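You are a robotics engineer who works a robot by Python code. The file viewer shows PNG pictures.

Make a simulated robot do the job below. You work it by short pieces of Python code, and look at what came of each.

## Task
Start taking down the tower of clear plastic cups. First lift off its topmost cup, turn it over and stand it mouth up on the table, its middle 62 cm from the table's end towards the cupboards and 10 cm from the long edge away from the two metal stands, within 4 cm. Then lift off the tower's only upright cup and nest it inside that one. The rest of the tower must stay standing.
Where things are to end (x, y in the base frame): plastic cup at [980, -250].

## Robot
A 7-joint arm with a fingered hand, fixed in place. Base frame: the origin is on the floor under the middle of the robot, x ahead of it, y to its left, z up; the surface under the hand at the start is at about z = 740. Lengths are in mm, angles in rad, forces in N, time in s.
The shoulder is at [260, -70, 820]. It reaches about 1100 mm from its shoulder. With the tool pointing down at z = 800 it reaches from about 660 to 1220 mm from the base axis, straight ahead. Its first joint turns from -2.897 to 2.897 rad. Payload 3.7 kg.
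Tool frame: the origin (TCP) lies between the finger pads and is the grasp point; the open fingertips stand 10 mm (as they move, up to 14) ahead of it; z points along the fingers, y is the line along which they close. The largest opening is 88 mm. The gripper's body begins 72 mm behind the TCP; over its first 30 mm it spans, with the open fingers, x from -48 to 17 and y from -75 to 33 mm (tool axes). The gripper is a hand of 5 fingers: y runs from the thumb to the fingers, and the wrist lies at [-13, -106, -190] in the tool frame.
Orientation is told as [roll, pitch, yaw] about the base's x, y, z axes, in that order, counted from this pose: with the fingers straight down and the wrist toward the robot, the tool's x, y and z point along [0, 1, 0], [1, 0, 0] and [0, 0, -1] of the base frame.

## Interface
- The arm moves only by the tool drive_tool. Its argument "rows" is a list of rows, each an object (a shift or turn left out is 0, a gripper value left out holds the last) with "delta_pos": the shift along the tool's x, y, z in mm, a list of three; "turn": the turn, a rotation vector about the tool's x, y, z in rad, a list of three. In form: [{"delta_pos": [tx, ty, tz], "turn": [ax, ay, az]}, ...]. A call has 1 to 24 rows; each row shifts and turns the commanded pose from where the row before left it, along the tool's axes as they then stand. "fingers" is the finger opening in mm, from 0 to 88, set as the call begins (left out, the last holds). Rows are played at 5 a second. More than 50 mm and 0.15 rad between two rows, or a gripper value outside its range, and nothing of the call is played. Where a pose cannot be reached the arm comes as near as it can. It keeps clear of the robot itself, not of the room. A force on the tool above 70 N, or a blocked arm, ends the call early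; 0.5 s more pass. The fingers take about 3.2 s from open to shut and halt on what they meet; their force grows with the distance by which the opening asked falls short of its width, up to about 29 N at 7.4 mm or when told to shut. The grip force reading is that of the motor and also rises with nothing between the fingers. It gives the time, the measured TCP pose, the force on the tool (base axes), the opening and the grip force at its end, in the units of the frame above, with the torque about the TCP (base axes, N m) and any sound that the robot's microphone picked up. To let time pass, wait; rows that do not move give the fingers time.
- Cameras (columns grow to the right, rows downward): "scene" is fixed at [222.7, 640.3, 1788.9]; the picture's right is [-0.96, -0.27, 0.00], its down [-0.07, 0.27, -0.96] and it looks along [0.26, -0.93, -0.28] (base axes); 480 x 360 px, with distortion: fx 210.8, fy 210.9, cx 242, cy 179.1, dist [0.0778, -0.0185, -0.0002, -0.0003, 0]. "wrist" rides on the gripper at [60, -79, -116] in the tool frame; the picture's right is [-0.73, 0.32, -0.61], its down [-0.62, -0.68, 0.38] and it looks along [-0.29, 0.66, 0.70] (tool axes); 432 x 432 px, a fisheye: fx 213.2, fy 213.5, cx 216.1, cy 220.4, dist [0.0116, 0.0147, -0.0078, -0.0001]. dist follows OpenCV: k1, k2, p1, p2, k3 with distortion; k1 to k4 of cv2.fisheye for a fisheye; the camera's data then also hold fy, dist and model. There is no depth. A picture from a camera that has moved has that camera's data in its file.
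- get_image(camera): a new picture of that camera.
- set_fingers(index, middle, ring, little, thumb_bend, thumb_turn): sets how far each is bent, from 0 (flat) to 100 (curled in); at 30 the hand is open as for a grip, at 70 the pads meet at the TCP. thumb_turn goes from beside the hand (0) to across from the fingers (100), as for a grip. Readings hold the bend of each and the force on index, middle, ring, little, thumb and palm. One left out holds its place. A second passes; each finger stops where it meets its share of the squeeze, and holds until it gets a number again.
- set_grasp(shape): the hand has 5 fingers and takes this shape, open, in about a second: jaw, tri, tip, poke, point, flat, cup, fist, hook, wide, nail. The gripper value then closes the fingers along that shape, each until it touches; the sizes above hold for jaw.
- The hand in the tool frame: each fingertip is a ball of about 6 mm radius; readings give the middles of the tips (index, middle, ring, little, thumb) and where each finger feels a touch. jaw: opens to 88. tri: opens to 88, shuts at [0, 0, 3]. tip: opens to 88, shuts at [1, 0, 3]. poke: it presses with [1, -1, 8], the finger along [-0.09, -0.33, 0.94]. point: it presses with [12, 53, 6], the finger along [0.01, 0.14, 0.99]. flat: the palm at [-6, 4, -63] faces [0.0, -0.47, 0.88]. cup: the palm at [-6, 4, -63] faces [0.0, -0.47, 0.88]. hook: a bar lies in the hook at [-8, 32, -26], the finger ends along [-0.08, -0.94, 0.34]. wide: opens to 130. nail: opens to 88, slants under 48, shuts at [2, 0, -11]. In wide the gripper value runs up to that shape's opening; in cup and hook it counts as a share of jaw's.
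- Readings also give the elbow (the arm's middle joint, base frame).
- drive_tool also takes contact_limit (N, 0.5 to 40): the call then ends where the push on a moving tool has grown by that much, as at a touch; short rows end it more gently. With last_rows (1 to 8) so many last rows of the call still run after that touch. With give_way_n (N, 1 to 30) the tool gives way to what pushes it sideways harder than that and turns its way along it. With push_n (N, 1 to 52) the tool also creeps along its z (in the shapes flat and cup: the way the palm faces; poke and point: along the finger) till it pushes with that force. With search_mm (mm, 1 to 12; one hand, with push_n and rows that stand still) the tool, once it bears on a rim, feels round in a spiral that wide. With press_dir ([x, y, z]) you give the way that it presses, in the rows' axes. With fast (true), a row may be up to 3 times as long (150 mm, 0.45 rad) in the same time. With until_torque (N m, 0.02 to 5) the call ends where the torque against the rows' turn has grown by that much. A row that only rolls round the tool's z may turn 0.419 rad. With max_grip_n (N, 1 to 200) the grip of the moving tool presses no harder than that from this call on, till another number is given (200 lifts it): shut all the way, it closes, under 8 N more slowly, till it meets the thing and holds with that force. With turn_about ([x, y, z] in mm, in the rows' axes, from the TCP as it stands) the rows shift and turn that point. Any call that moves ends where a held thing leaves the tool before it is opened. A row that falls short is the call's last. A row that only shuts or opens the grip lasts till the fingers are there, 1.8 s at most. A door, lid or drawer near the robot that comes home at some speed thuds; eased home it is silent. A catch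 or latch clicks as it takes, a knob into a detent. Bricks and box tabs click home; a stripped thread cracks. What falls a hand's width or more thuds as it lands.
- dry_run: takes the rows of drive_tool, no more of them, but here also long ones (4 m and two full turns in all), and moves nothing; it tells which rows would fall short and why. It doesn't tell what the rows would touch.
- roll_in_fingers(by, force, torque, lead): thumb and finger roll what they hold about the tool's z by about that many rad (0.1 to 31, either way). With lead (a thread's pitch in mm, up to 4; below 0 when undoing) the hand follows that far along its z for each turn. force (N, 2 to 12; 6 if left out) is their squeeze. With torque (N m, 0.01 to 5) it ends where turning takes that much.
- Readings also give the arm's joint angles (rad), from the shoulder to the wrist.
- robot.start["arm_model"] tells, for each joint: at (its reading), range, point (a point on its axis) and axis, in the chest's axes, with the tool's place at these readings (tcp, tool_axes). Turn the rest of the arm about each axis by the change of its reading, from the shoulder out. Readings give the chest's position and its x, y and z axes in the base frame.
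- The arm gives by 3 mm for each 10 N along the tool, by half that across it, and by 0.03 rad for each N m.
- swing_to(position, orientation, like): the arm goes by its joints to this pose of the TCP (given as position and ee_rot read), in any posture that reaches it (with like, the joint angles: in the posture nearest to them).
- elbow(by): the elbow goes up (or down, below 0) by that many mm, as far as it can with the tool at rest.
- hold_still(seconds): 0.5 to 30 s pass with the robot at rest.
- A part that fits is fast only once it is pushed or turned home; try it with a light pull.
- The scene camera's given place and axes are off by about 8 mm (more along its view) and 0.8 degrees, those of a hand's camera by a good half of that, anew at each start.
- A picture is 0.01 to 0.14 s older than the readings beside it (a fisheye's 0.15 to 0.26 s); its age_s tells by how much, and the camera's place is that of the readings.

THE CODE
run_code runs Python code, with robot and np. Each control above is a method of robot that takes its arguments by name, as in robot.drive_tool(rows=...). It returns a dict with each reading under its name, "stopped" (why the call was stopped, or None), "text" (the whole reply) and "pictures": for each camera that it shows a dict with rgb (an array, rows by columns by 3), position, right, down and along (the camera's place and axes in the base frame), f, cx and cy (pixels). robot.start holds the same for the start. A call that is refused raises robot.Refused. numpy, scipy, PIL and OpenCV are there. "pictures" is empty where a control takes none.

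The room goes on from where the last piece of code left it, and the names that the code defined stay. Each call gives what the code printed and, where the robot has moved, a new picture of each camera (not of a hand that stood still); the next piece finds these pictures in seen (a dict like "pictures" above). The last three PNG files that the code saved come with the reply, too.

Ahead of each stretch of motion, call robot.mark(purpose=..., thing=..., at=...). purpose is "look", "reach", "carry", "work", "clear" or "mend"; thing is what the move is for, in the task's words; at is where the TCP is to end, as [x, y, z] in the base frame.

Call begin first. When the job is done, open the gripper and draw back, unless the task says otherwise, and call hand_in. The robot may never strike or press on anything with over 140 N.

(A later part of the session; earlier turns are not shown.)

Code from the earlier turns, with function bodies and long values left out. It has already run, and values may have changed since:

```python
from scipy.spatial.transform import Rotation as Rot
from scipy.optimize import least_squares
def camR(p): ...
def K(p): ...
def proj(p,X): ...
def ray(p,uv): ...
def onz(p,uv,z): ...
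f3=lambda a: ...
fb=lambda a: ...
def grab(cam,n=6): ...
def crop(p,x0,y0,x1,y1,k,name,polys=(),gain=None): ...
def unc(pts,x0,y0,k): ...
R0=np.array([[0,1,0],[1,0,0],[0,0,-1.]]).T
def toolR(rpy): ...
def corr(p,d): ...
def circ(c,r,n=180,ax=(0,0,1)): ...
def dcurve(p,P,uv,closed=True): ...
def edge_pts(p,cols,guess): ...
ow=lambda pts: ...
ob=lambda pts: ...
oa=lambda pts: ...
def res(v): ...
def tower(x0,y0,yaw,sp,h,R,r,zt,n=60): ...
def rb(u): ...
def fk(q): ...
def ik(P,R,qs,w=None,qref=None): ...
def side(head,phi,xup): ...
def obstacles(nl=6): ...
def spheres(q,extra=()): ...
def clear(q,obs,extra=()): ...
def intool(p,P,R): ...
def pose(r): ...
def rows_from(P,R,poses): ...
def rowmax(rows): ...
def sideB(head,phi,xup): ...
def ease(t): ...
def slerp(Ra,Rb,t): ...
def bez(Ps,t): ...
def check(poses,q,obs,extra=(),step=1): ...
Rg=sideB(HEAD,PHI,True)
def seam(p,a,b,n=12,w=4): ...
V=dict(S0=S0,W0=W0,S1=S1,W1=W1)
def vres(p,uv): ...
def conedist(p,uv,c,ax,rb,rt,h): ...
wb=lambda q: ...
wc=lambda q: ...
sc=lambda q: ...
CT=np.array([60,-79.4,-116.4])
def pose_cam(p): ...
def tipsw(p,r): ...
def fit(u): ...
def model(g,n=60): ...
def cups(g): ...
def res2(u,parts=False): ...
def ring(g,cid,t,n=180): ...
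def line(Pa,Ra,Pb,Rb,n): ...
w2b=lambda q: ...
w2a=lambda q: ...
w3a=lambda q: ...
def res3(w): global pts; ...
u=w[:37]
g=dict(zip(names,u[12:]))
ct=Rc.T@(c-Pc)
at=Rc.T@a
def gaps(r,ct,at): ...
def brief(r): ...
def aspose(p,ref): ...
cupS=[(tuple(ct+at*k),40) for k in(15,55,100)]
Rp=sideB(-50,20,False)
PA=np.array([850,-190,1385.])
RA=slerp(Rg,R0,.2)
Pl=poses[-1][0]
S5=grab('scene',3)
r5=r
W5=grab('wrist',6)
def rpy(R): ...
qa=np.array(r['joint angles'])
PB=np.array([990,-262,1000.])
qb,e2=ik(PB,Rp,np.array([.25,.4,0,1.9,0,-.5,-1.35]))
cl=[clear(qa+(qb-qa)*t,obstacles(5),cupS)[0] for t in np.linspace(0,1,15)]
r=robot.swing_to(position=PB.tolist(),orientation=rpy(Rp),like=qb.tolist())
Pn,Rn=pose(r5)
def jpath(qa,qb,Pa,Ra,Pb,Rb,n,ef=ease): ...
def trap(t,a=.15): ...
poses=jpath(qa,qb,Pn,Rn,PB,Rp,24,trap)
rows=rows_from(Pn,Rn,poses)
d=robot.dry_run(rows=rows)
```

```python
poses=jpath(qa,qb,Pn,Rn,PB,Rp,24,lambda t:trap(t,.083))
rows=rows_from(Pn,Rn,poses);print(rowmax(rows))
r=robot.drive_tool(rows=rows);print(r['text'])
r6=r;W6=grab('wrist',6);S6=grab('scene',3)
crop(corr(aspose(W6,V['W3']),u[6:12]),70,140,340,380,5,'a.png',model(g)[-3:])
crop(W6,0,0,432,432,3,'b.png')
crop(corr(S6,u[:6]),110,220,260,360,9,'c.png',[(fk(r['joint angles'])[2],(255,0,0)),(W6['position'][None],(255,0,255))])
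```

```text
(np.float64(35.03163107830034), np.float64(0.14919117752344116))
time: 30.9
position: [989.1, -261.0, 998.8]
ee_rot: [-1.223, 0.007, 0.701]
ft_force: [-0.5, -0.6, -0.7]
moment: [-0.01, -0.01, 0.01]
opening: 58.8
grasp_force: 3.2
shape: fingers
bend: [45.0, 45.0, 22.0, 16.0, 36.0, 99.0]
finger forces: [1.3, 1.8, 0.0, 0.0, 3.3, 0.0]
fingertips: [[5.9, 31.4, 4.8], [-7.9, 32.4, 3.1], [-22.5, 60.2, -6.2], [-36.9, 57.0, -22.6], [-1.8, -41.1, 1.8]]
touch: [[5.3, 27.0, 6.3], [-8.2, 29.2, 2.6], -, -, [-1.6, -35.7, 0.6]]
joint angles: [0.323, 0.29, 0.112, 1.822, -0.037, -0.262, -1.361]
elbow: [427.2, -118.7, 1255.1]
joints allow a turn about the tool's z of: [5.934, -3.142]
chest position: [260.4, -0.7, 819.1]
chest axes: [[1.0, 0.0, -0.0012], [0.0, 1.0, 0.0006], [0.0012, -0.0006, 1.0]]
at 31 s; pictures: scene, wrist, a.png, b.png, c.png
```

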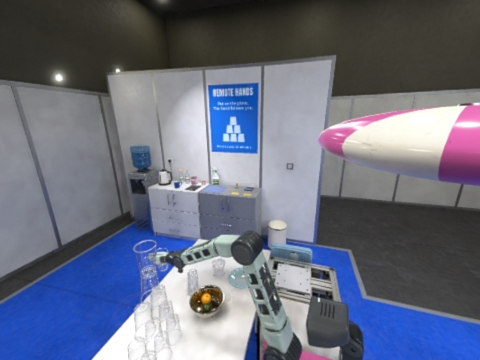

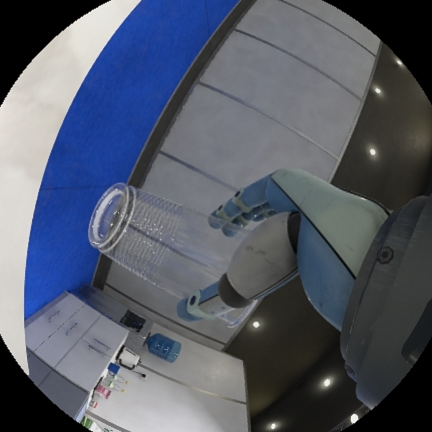

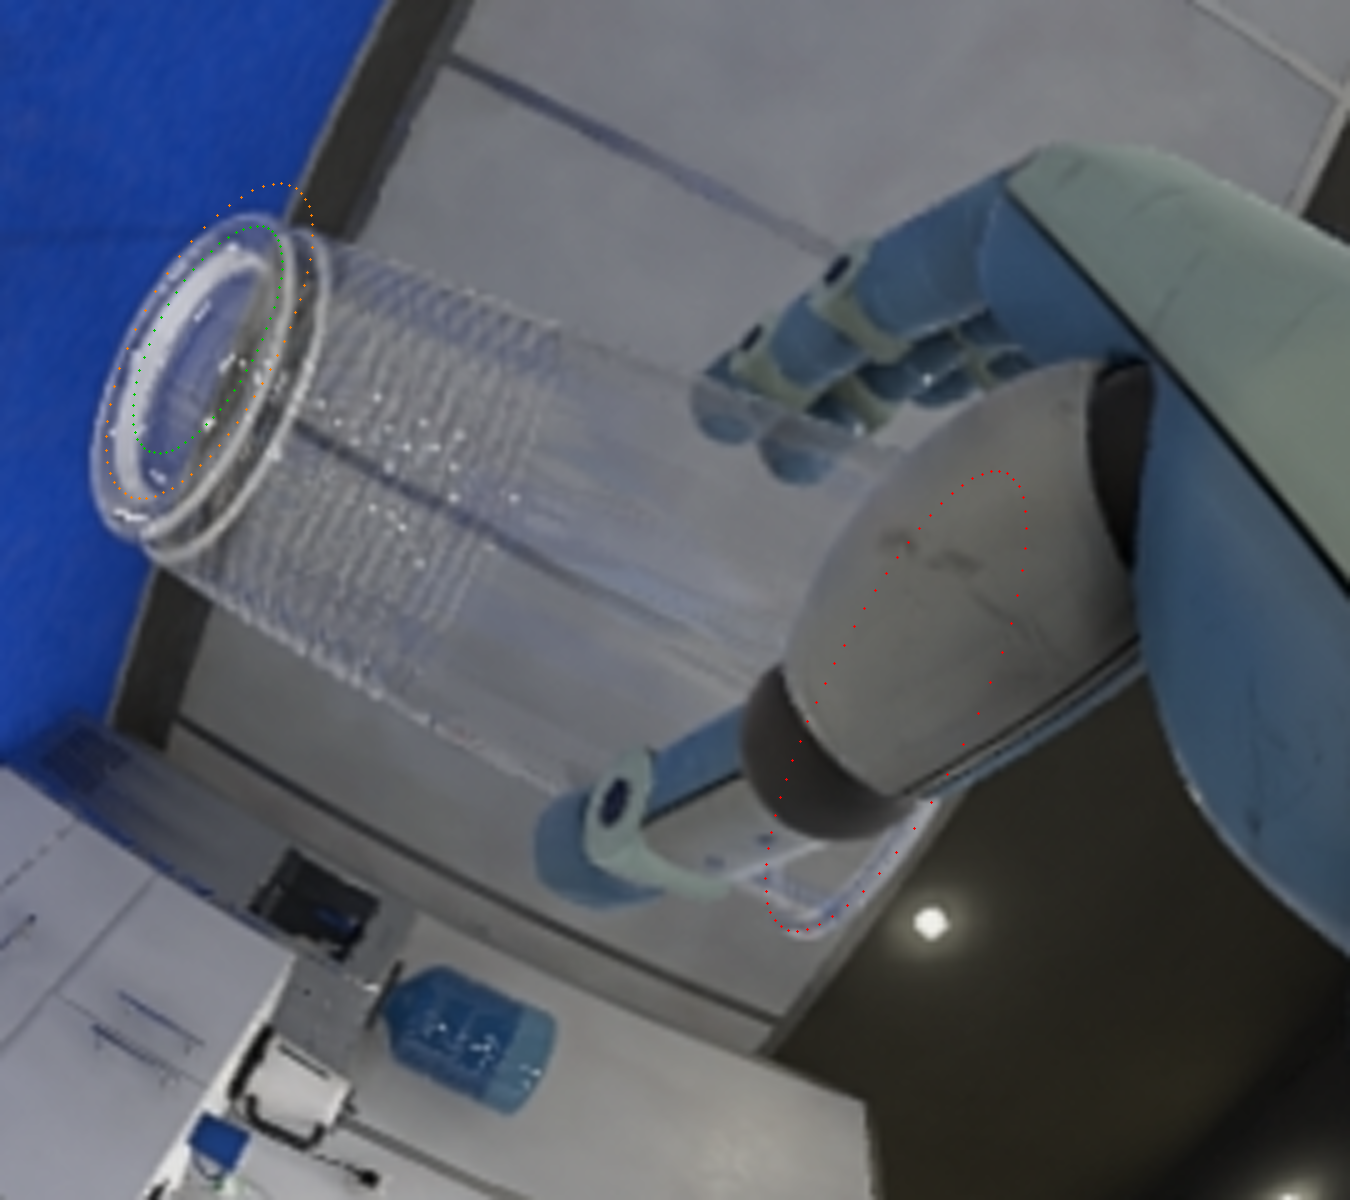

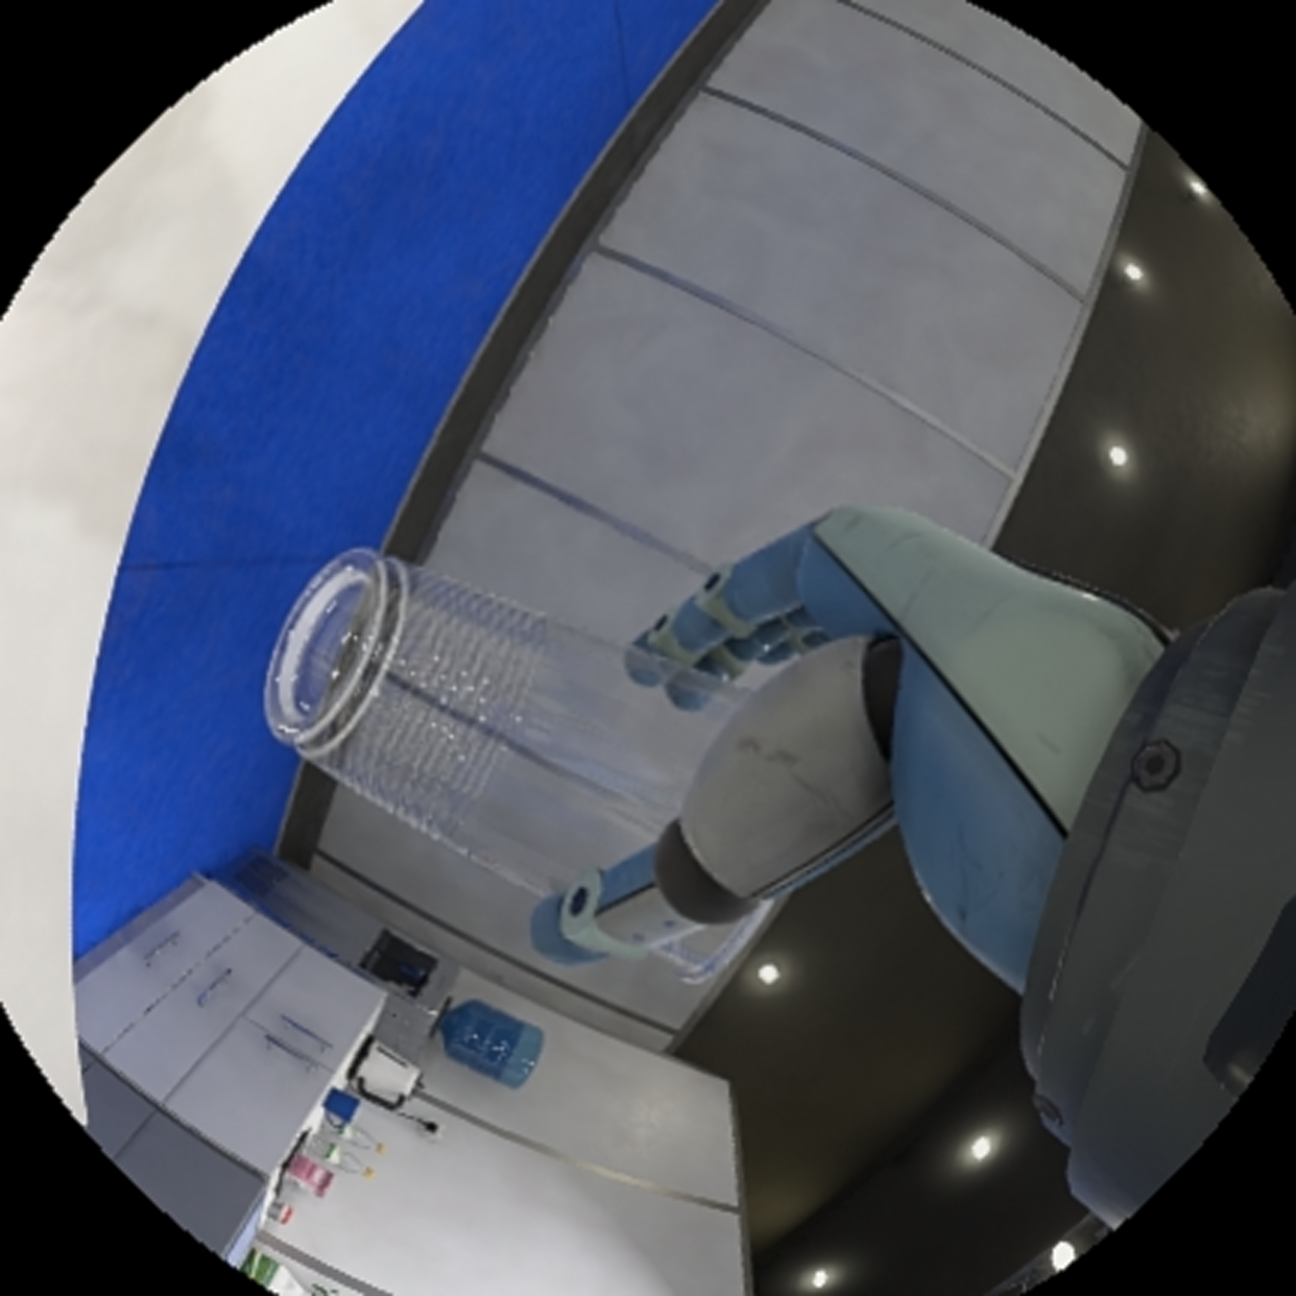

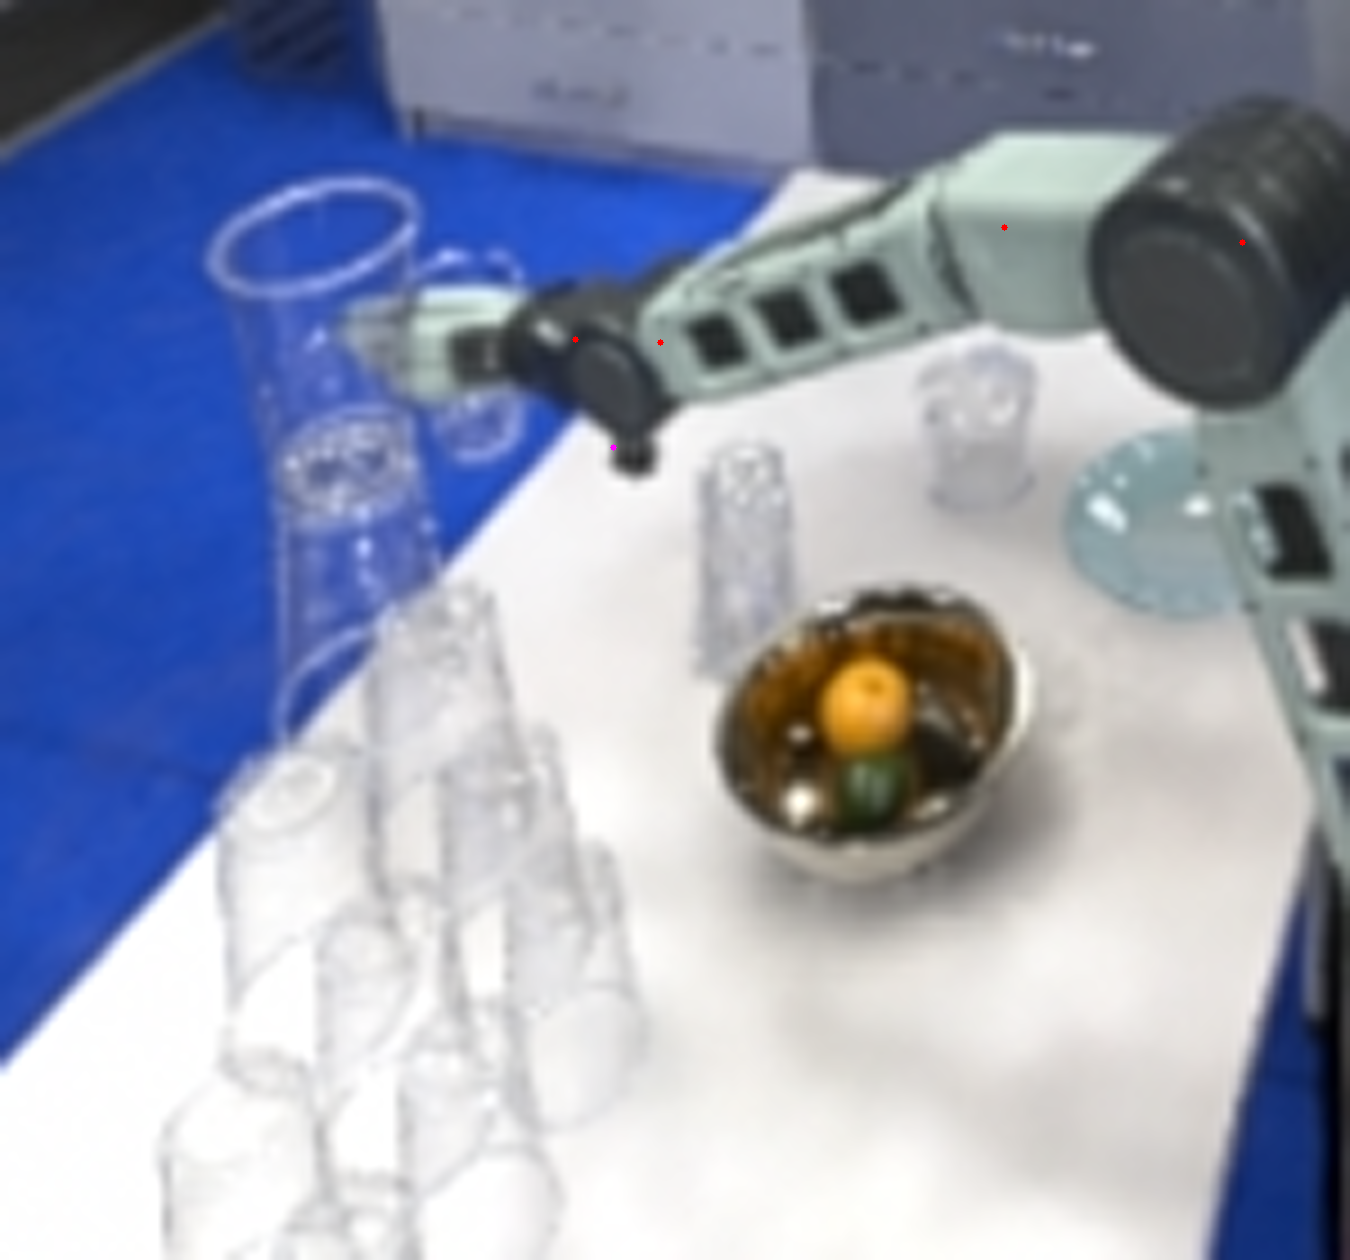

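```python
WT=intool(corr(V['W3'],u[6:12]),*pose_cam(V['W3']))
def toolview(p): return dict(WT,rgb=p['rgb'],fl=p['fl'])
w6=lambda q:unc(q,70,140,5)
def fitcup(c0,a0,sl,rg,contacts=(),p=None):
    p=p or WT
    e1=np.cross(a0,[0.1,1,0.2]);e1/=np.linalg.norm(e1);e2=np.cross(a0,e1)
    def un(x):
        a=a0+x[3]*e1+x[4]*e2;return x[:3],a/np.linalg.norm(a)
    def f(x):
        c,a=un(x);o=[conedist(p,sl,c,a,g['rb'],g['rt'],g['h'])/.6] if len(sl) else []
        for t,uv in rg:
            s_,r_=dict(rim=(g['h']-1.2,g['R']),edge=(1,g['rb']-1),foot=(0,g['rf']))[t];o.append(dcurve(p,circ(c+a*s_,r_,180,a),uv)/.6)
        if len(contacts):
            X=np.array(contacts)-c;al=X@a;d=np.linalg.norm(X-al[:,None]*a,axis=1)-(g['rb']+(g['rt']-g['rb'])*al/g['h']);o.append(d/1.)
        return np.concatenate(o)
    so=least_squares(f,np.r_[c0,0,0],x_scale=[1,1,1,.01,.01],loss='soft_l1');print('fit',so.fun.round(1),np.sqrt(np.diag(np.linalg.inv(so.jac.T@so.jac))))
    return un(so.x)
c1,a1=fitcup(ct,at,w6([(320,232),(400,262),(520,308),(620,350),(700,380),(880,450),(160,565),(240,615),(370,697),(470,750),(560,797)]),
 [('edge',w6([(255,214),(200,238),(150,295),(110,370),(92,460),(108,525)])),('rim',w6([(772,885),(780,920),(805,933),(850,908),(895,855),(925,808)]))],[[5,27.7,6.2],[-8,28.9,3],[-1.5,-36,.9]])
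print(c1,a1,np.degrees(np.arccos(a1@at)))
Sx=corr(S6,u[:6]);Wx=corr(V['W0'],u[6:12])
sb=least_squares(rb,[700,-200,820,100]);print('bowl',sb.x)
print('stack',onz(Wx,ow([(1090,540)]),742),onz(Sx,fb([[820,745]]),742),onz(Sx,fb([[826,578]]),880),onz(Wx,ow([(1335,655)]),880))
def upright(R,a):
    w_=R@a;k=np.cross(w_,[0,0,1]);return Rot.from_rotvec(k/np.linalg.norm(k)*np.arccos(w_[2])).as_matrix()@R
for head in(-56,-53,-50,-47):
    Rq=upright(sideB(head,20,False),a1);Pq=np.array([984,-250,740])-Rq@c1
    q,e=ik(Pq,Rq,np.array(r6['joint angles']));print(head,Pq,q,fk(q)[2][5],Pq+Rq@CT,clear(q,obstacles(5)))
crop(toolview(W6),70,140,340,380,5,'a.png',[(circ(c1+a1,g['rb']-1,60,a1),(255,0,0)),(circ(c1+a1*114.4,g['R'],60,a1),(255,0,0))])
```

```text
fit [-0.8 -0.7 -0.8 -2.  -1.8 -2.1 -1.3 -1.8 -1.  -2.1 -2.4  0.1  0.8  0.9  1.2  0.  -0.1  0.5  0.7  0.5 -0.2 -0.3 -0.4 -1.6 -1.9  0.7] [0.254 0.429 0.58  0.011 0.01 ]
[74.289 -6.058 36.787] [-0.93   0.039 -0.366] 2.708178637064405
bowl [ 697.499 -243.938  800.473   95.647]
stack [[ 833.809 -327.519  742.   ]] [[ 828.605 -311.597  742.   ]] [[ 822.639 -326.798  880.   ]] [[ 840.052 -329.89   880.   ]]
-56 [ 982.45  -242.575  822.773] [ 0.174  0.508  0.008  1.994  0.193 -0.666 -1.43 ] [ 795.939 -160.802  899.877] [ 844.273 -178.575  806.516] [(23, 'L0', 'wr'), (35, 'bowl', 'h17'), (37, 'table', 'h17')]
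-53 [ 982.064 -242.666  822.773] [ 0.199  0.505  0.015  2.001  0.083 -0.664 -1.366] [ 791.53  -170.762  899.878] [ 840.726 -185.985  806.516] [(26, 'L0', 'wr'), (29, 'bowl', 'h17'), (37, 'table', 'h17')]
-50 [ 981.683 -242.778  822.773] [ 0.225  0.502  0.023  2.006 -0.028 -0.665 -1.302] [ 787.648 -180.939  899.879] [ 837.572 -193.572  806.516] [(23, 'bowl', 'h17'), (32, 'L0', 'wr'), (37, 'table', 'h17')]
-47 [ 981.308 -242.909  822.773] [ 0.251  0.5    0.031  2.009 -0.138 -0.669 -1.238] [ 784.304 -191.305  899.879] [ 834.82  -201.312  806.516] [(18, 'bowl', 'h17'), (37, 'table', 'h17'), (38, 'L0', 'wr')]
at 31 s; pictures: a.png
```

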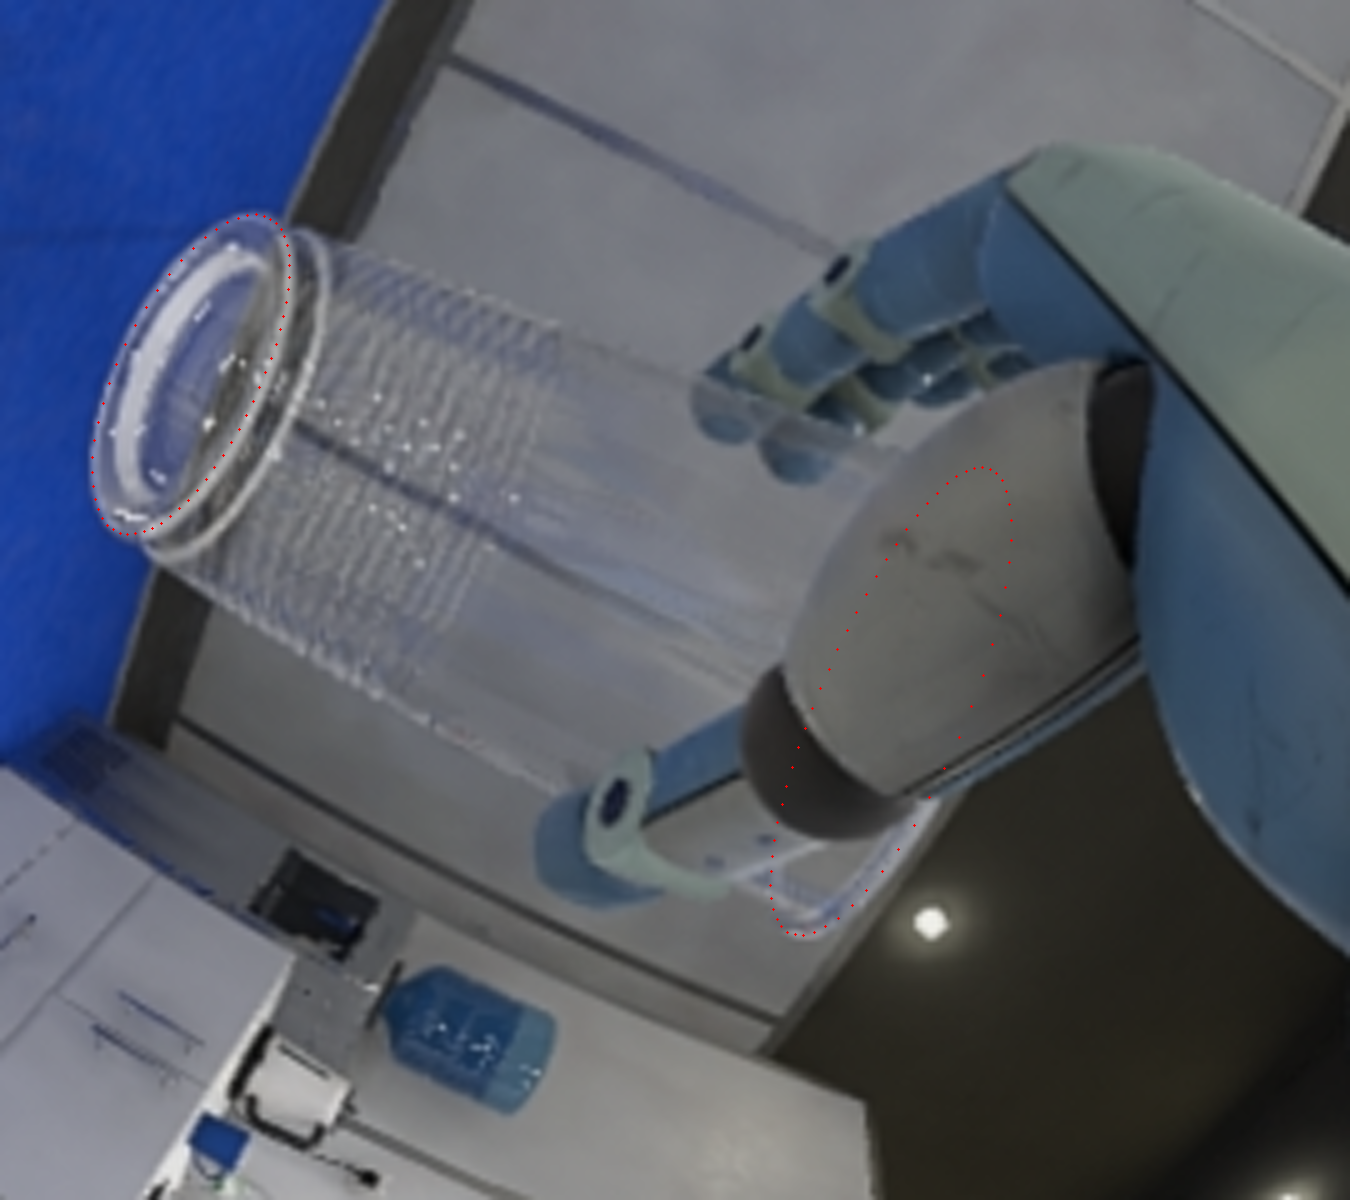

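```python
Rq=upright(sideB(-51,20,False),a1);Pq=np.array([983,-250,740])-Rq@c1
Pn,Rn=pose(r6)
poses=line(Pn,Rn,Pq+[0,0,10],Rq,10)
check(poses,np.array(r6['joint angles']),obstacles(5),step=3)
robot.mark(purpose='carry',thing='topmost cup of the tower',at=Pq.round().tolist())
r=robot.drive_tool(rows=rows_from(Pn,Rn,poses));print(r['text'])
assert r['stopped'] is None
Pn,Rn=pose(r)
r=robot.drive_tool(rows=rows_from(Pn,Rn,[(Pn-[0,0,1.5*k],Rn) for k in range(1,9)]),contact_limit=1.5);print(r['text'])
r7=r;W7=grab('wrist',6);S7=grab('scene',3)
crop(toolview(W7),40,120,310,380,5,'a.png',[(circ(c1+a1,g['rb']-1,60,a1),(255,0,0)),(circ(c1+a1*114.4,g['R'],60,a1),(255,0,0))])
crop(corr(S7,u[:6]),110,220,260,360,9,'c.png')
```

```text
0 [ 989. -260.  994.] [ 0.25  0.3   0.03  1.83 -0.09 -0.27 -1.29] 0.0 [(97, 'stack', 'h17'), (108, 'L1', 'wr')]
3 [ 986. -255.  940.] [ 0.22  0.35 -0.    1.9  -0.05 -0.4  -1.3 ] 0.0 [(70, 'stack', 'h17'), (74, 'L1', 'wr')]
6 [ 983. -247.  869.] [ 0.21  0.43 -0.    1.98 -0.01 -0.56 -1.31] 0.0 [(36, 'bowl', 'h17'), (54, 'stack', 'h3')]
9 [ 981. -243.  833.] [ 0.2   0.48  0.    2.    0.   -0.64 -1.31] 0.0 [(24, 'bowl', 'h17'), (36, 'L0', 'wr')]
time: 33.4
position: [979.7, -242.6, 833.2]
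ee_rot: [-1.198, -0.039, 0.682]
ft_force: [0.3, -0.4, 1.0]
moment: [0.02, -0.01, 0.01]
opening: 58.8
grasp_force: 2.8
shape: fingers
bend: [45.0, 45.0, 22.0, 16.0, 36.0, 99.0]
finger forces: [1.3, 1.9, 0.0, 0.0, 3.3, 0.0]
fingertips: [[5.9, 31.4, 4.8], [-7.9, 32.4, 3.1], [-22.5, 60.2, -6.2], [-36.9, 57.0, -22.6], [-1.8, -41.1, 1.8]]
touch: [[4.4, 26.5, 6.4], [-7.8, 29.3, 3.1], -, -, [-1.5, -36.2, 0.6]]
joint angles: [0.288, 0.48, 0.106, 2.012, 0.03, -0.651, -1.379]
elbow: [504.1, -137.5, 1212.5]
joints allow a turn about the tool's z of: [6.283, -3.84]
chest position: [260.4, -0.8, 819.0]
chest axes: [[1.0, 0.0, -0.0012], [0.0, 1.0, 0.0006], [0.0012, -0.0006, 1.0]]
time: 35.3
position: [978.3, -243.7, 823.1]
ee_rot: [-1.198, -0.039, 0.682]
ft_force: [0.3, 0.0, -0.5]
moment: [-0.01, 0.01, 0.0]
opening: 58.8
grasp_force: 3.6
shape: fingers
bend: [45.0, 45.0, 22.0, 16.0, 36.0, 99.0]
finger forces: [1.2, 2.0, 0.0, 0.0, 3.3, 0.0]
fingertips: [[5.9, 31.4, 4.8], [-7.9, 32.4, 3.1], [-22.5, 60.2, -6.2], [-36.9, 57.0, -22.6], [-1.8, -41.1, 1.8]]
touch: [[5.1, 26.2, 6.1], [-8.3, 28.5, 2.9], -, -, [-2.4, -35.7, 0.8]]
joint angles: [0.286, 0.497, 0.103, 2.018, 0.028, -0.674, -1.377]
elbow: [510.4, -139.5, 1210.1]
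joints allow a turn about the tool's z of: [6.283, -4.014]
chest position: [260.4, -0.8, 819.0]
chest axes: [[1.0, 0.0, -0.0012], [0.0, 1.0, 0.0006], [0.0012, -0.0006, 1.0]]
at 35 s; pictures: scene, wrist, a.png, c.png
```

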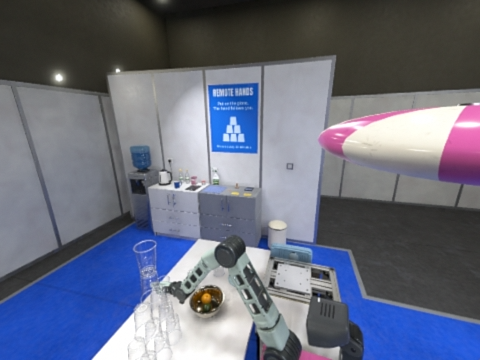

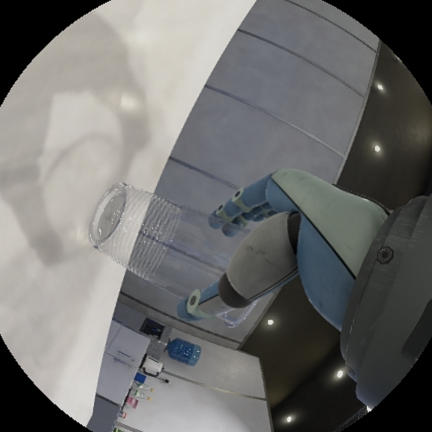

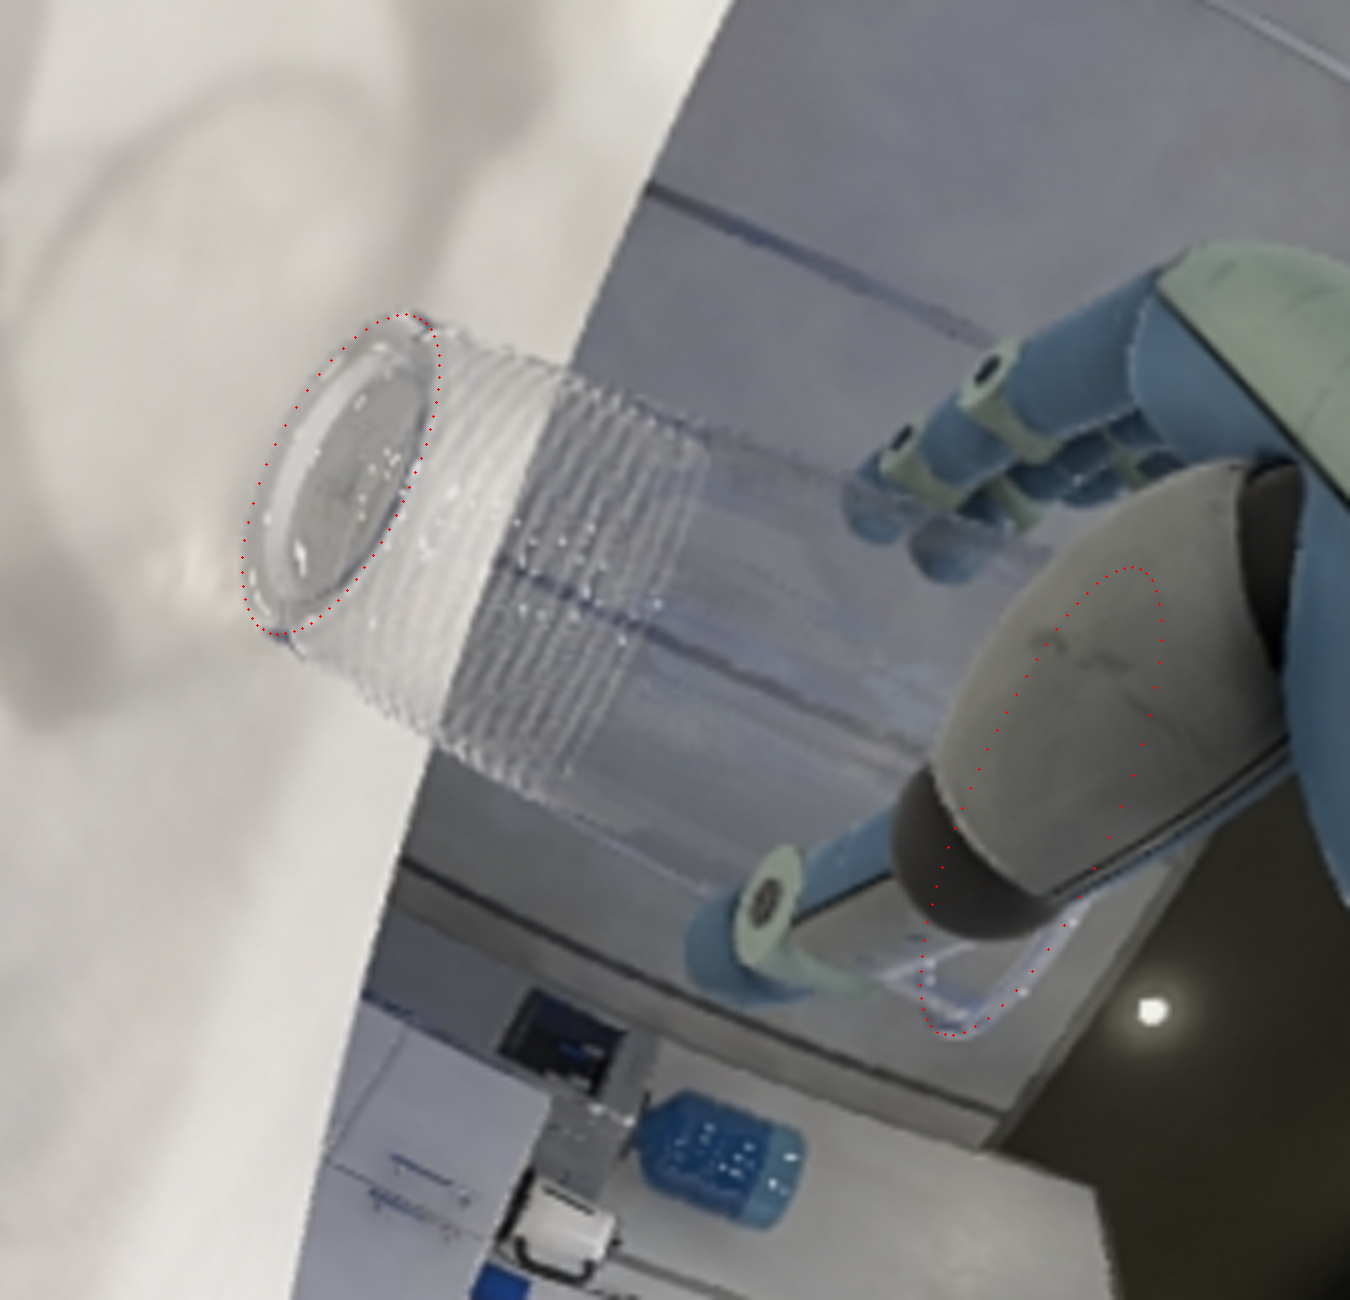

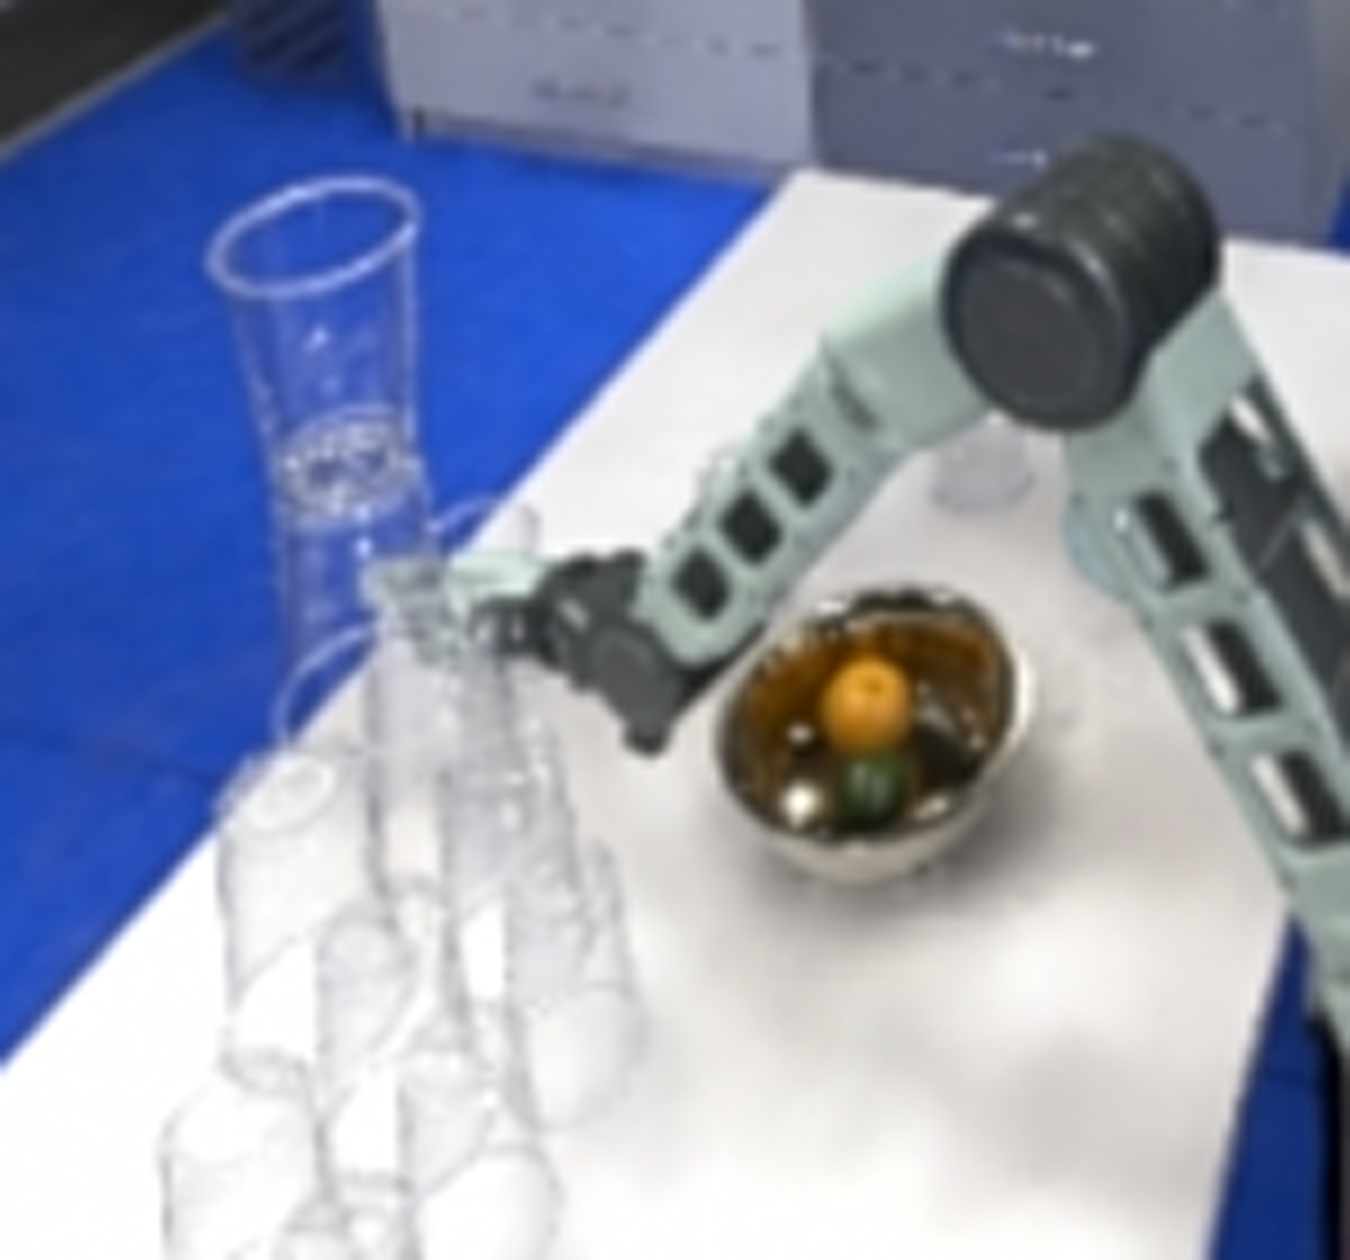

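```python
Pn,Rn=pose(r)
r=robot.drive_tool(rows=rows_from(Pn,Rn,[(Pn-[0,0,1.0*k],Rn) for k in (1,2,3,4,4,4,4)]),contact_limit=1.2);print(r['text'])
r7=r;W7=grab('wrist',6)
crop(toolview(W7),40,120,310,380,5,'a.png',[(circ(c1+a1,g['rb']-1,60,a1),(255,0,0)),(circ(c1+a1*114.4,g['R'],60,a1),(255,0,0))])
```

```text
time: 36.3
position: [978.7, -243.9, 822.7]
ee_rot: [-1.198, -0.039, 0.682]
ft_force: [0.1, 0.0, 0.6]
moment: [-0.01, 0.0, -0.02]
opening: 58.8
grasp_force: 3.2
shape: fingers
bend: [45.0, 45.0, 22.0, 16.0, 36.0, 99.0]
finger forces: [1.4, 2.0, 0.0, 0.0, 3.3, 0.0]
fingertips: [[5.9, 31.4, 4.8], [-7.9, 32.4, 3.1], [-22.5, 60.2, -6.2], [-36.9, 57.0, -22.6], [-3.0, -40.9, 2.5]]
touch: [[4.6, 27.3, 6.0], [-8.9, 29.4, 2.2], -, -, [-2.3, -36.1, 1.2]]
joint angles: [0.286, 0.499, 0.103, 2.016, 0.026, -0.674, -1.377]
elbow: [510.4, -139.5, 1210.1]
joints allow a turn about the tool's z of: [6.283, -4.014]
chest position: [260.4, -0.7, 819.0]
chest axes: [[1.0, 0.0, -0.0012], [0.0, 1.0, 0.0005], [0.0012, -0.0005, 1.0]]
stopped in row 2: the force on the tool changed by as much as was asked; the commanded pose now lies on the row's line, as far along as the tool got
at 36 s; pictures: scene, wrist, a.png
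```

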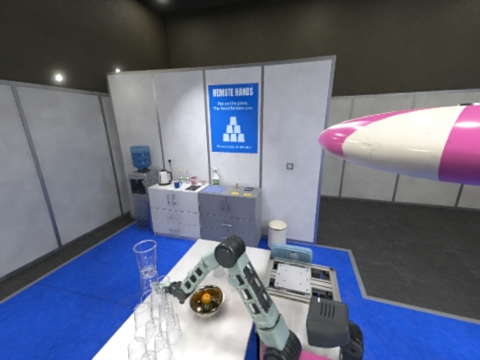

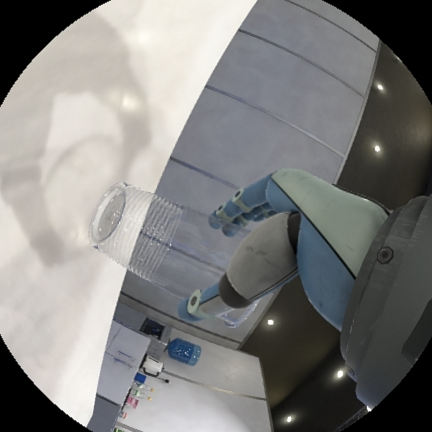

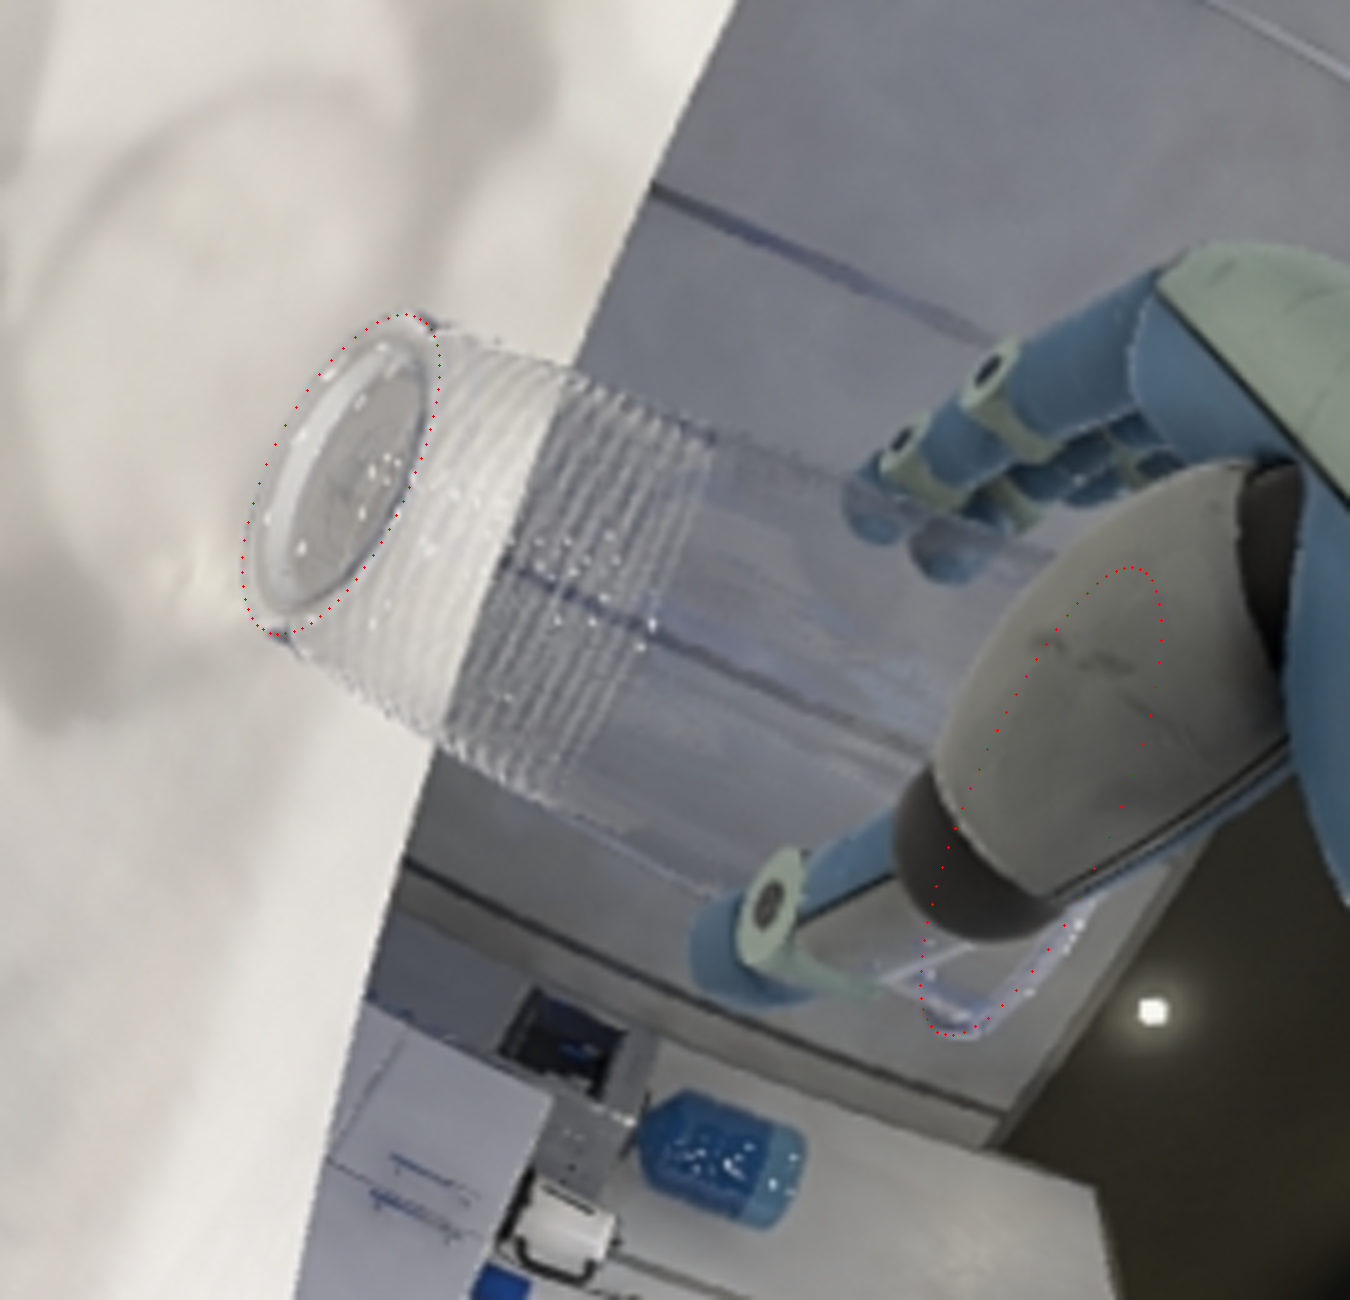

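```python
robot.mark(purpose='clear',thing='topmost cup, now mouth up on the table',at=[975,-245,1000])
r=robot.set_grasp(shape='wide');print(r['text'])
r8=r;W8=grab('wrist',6)
Pn,Rn=pose(r8);print(Pn+Rn@c1,Rn@a1,pose_cam(W8)[0])
crop(toolview(W8),60,130,330,380,5,'a.png',[(circ(c1+a1,g['rb']-1,60,a1),(255,0,0)),(circ(c1+a1*114.4,g['R'],60,a1),(255,0,0))])
crop(corr(W5,u[6:12]),100,330,280,432,7,'b.png',model(g)[-9:-3])
```

```text
time: 37.2
position: [980.5, -243.0, 821.3]
ee_rot: [-1.198, -0.039, 0.682]
ft_force: [0.2, -0.6, 0.2]
moment: [-0.01, -0.02, -0.01]
opening: 86.1
grasp_force: 0.0
shape: wide
bend: [35.0, 32.0, 16.0, 2.0, 34.0, 98.0]
finger forces: [0.0, 0.1, 0.0, 0.0, 0.1, 0.0]
fingertips: [[4.7, 42.7, 4.2], [-7.4, 48.2, 3.4], [-23.3, 66.9, -11.3], [-38.0, 63.8, -30.1], [-1.7, -50.6, 1.3]]
joint angles: [0.284, 0.501, 0.103, 2.016, 0.028, -0.674, -1.377]
elbow: [510.6, -137.8, 1211.2]
chest position: [260.4, -0.8, 819.0]
chest axes: [[1.0, 0.0, -0.0012], [0.0, 1.0, 0.0006], [0.0012, -0.0006, 1.0]]
[ 982.841 -250.378  738.542] [-0.002  0.001  1.   ] [ 978.748 -242.32   822.708]
at 38 s; pictures: scene, wrist, a.png, b.png
```

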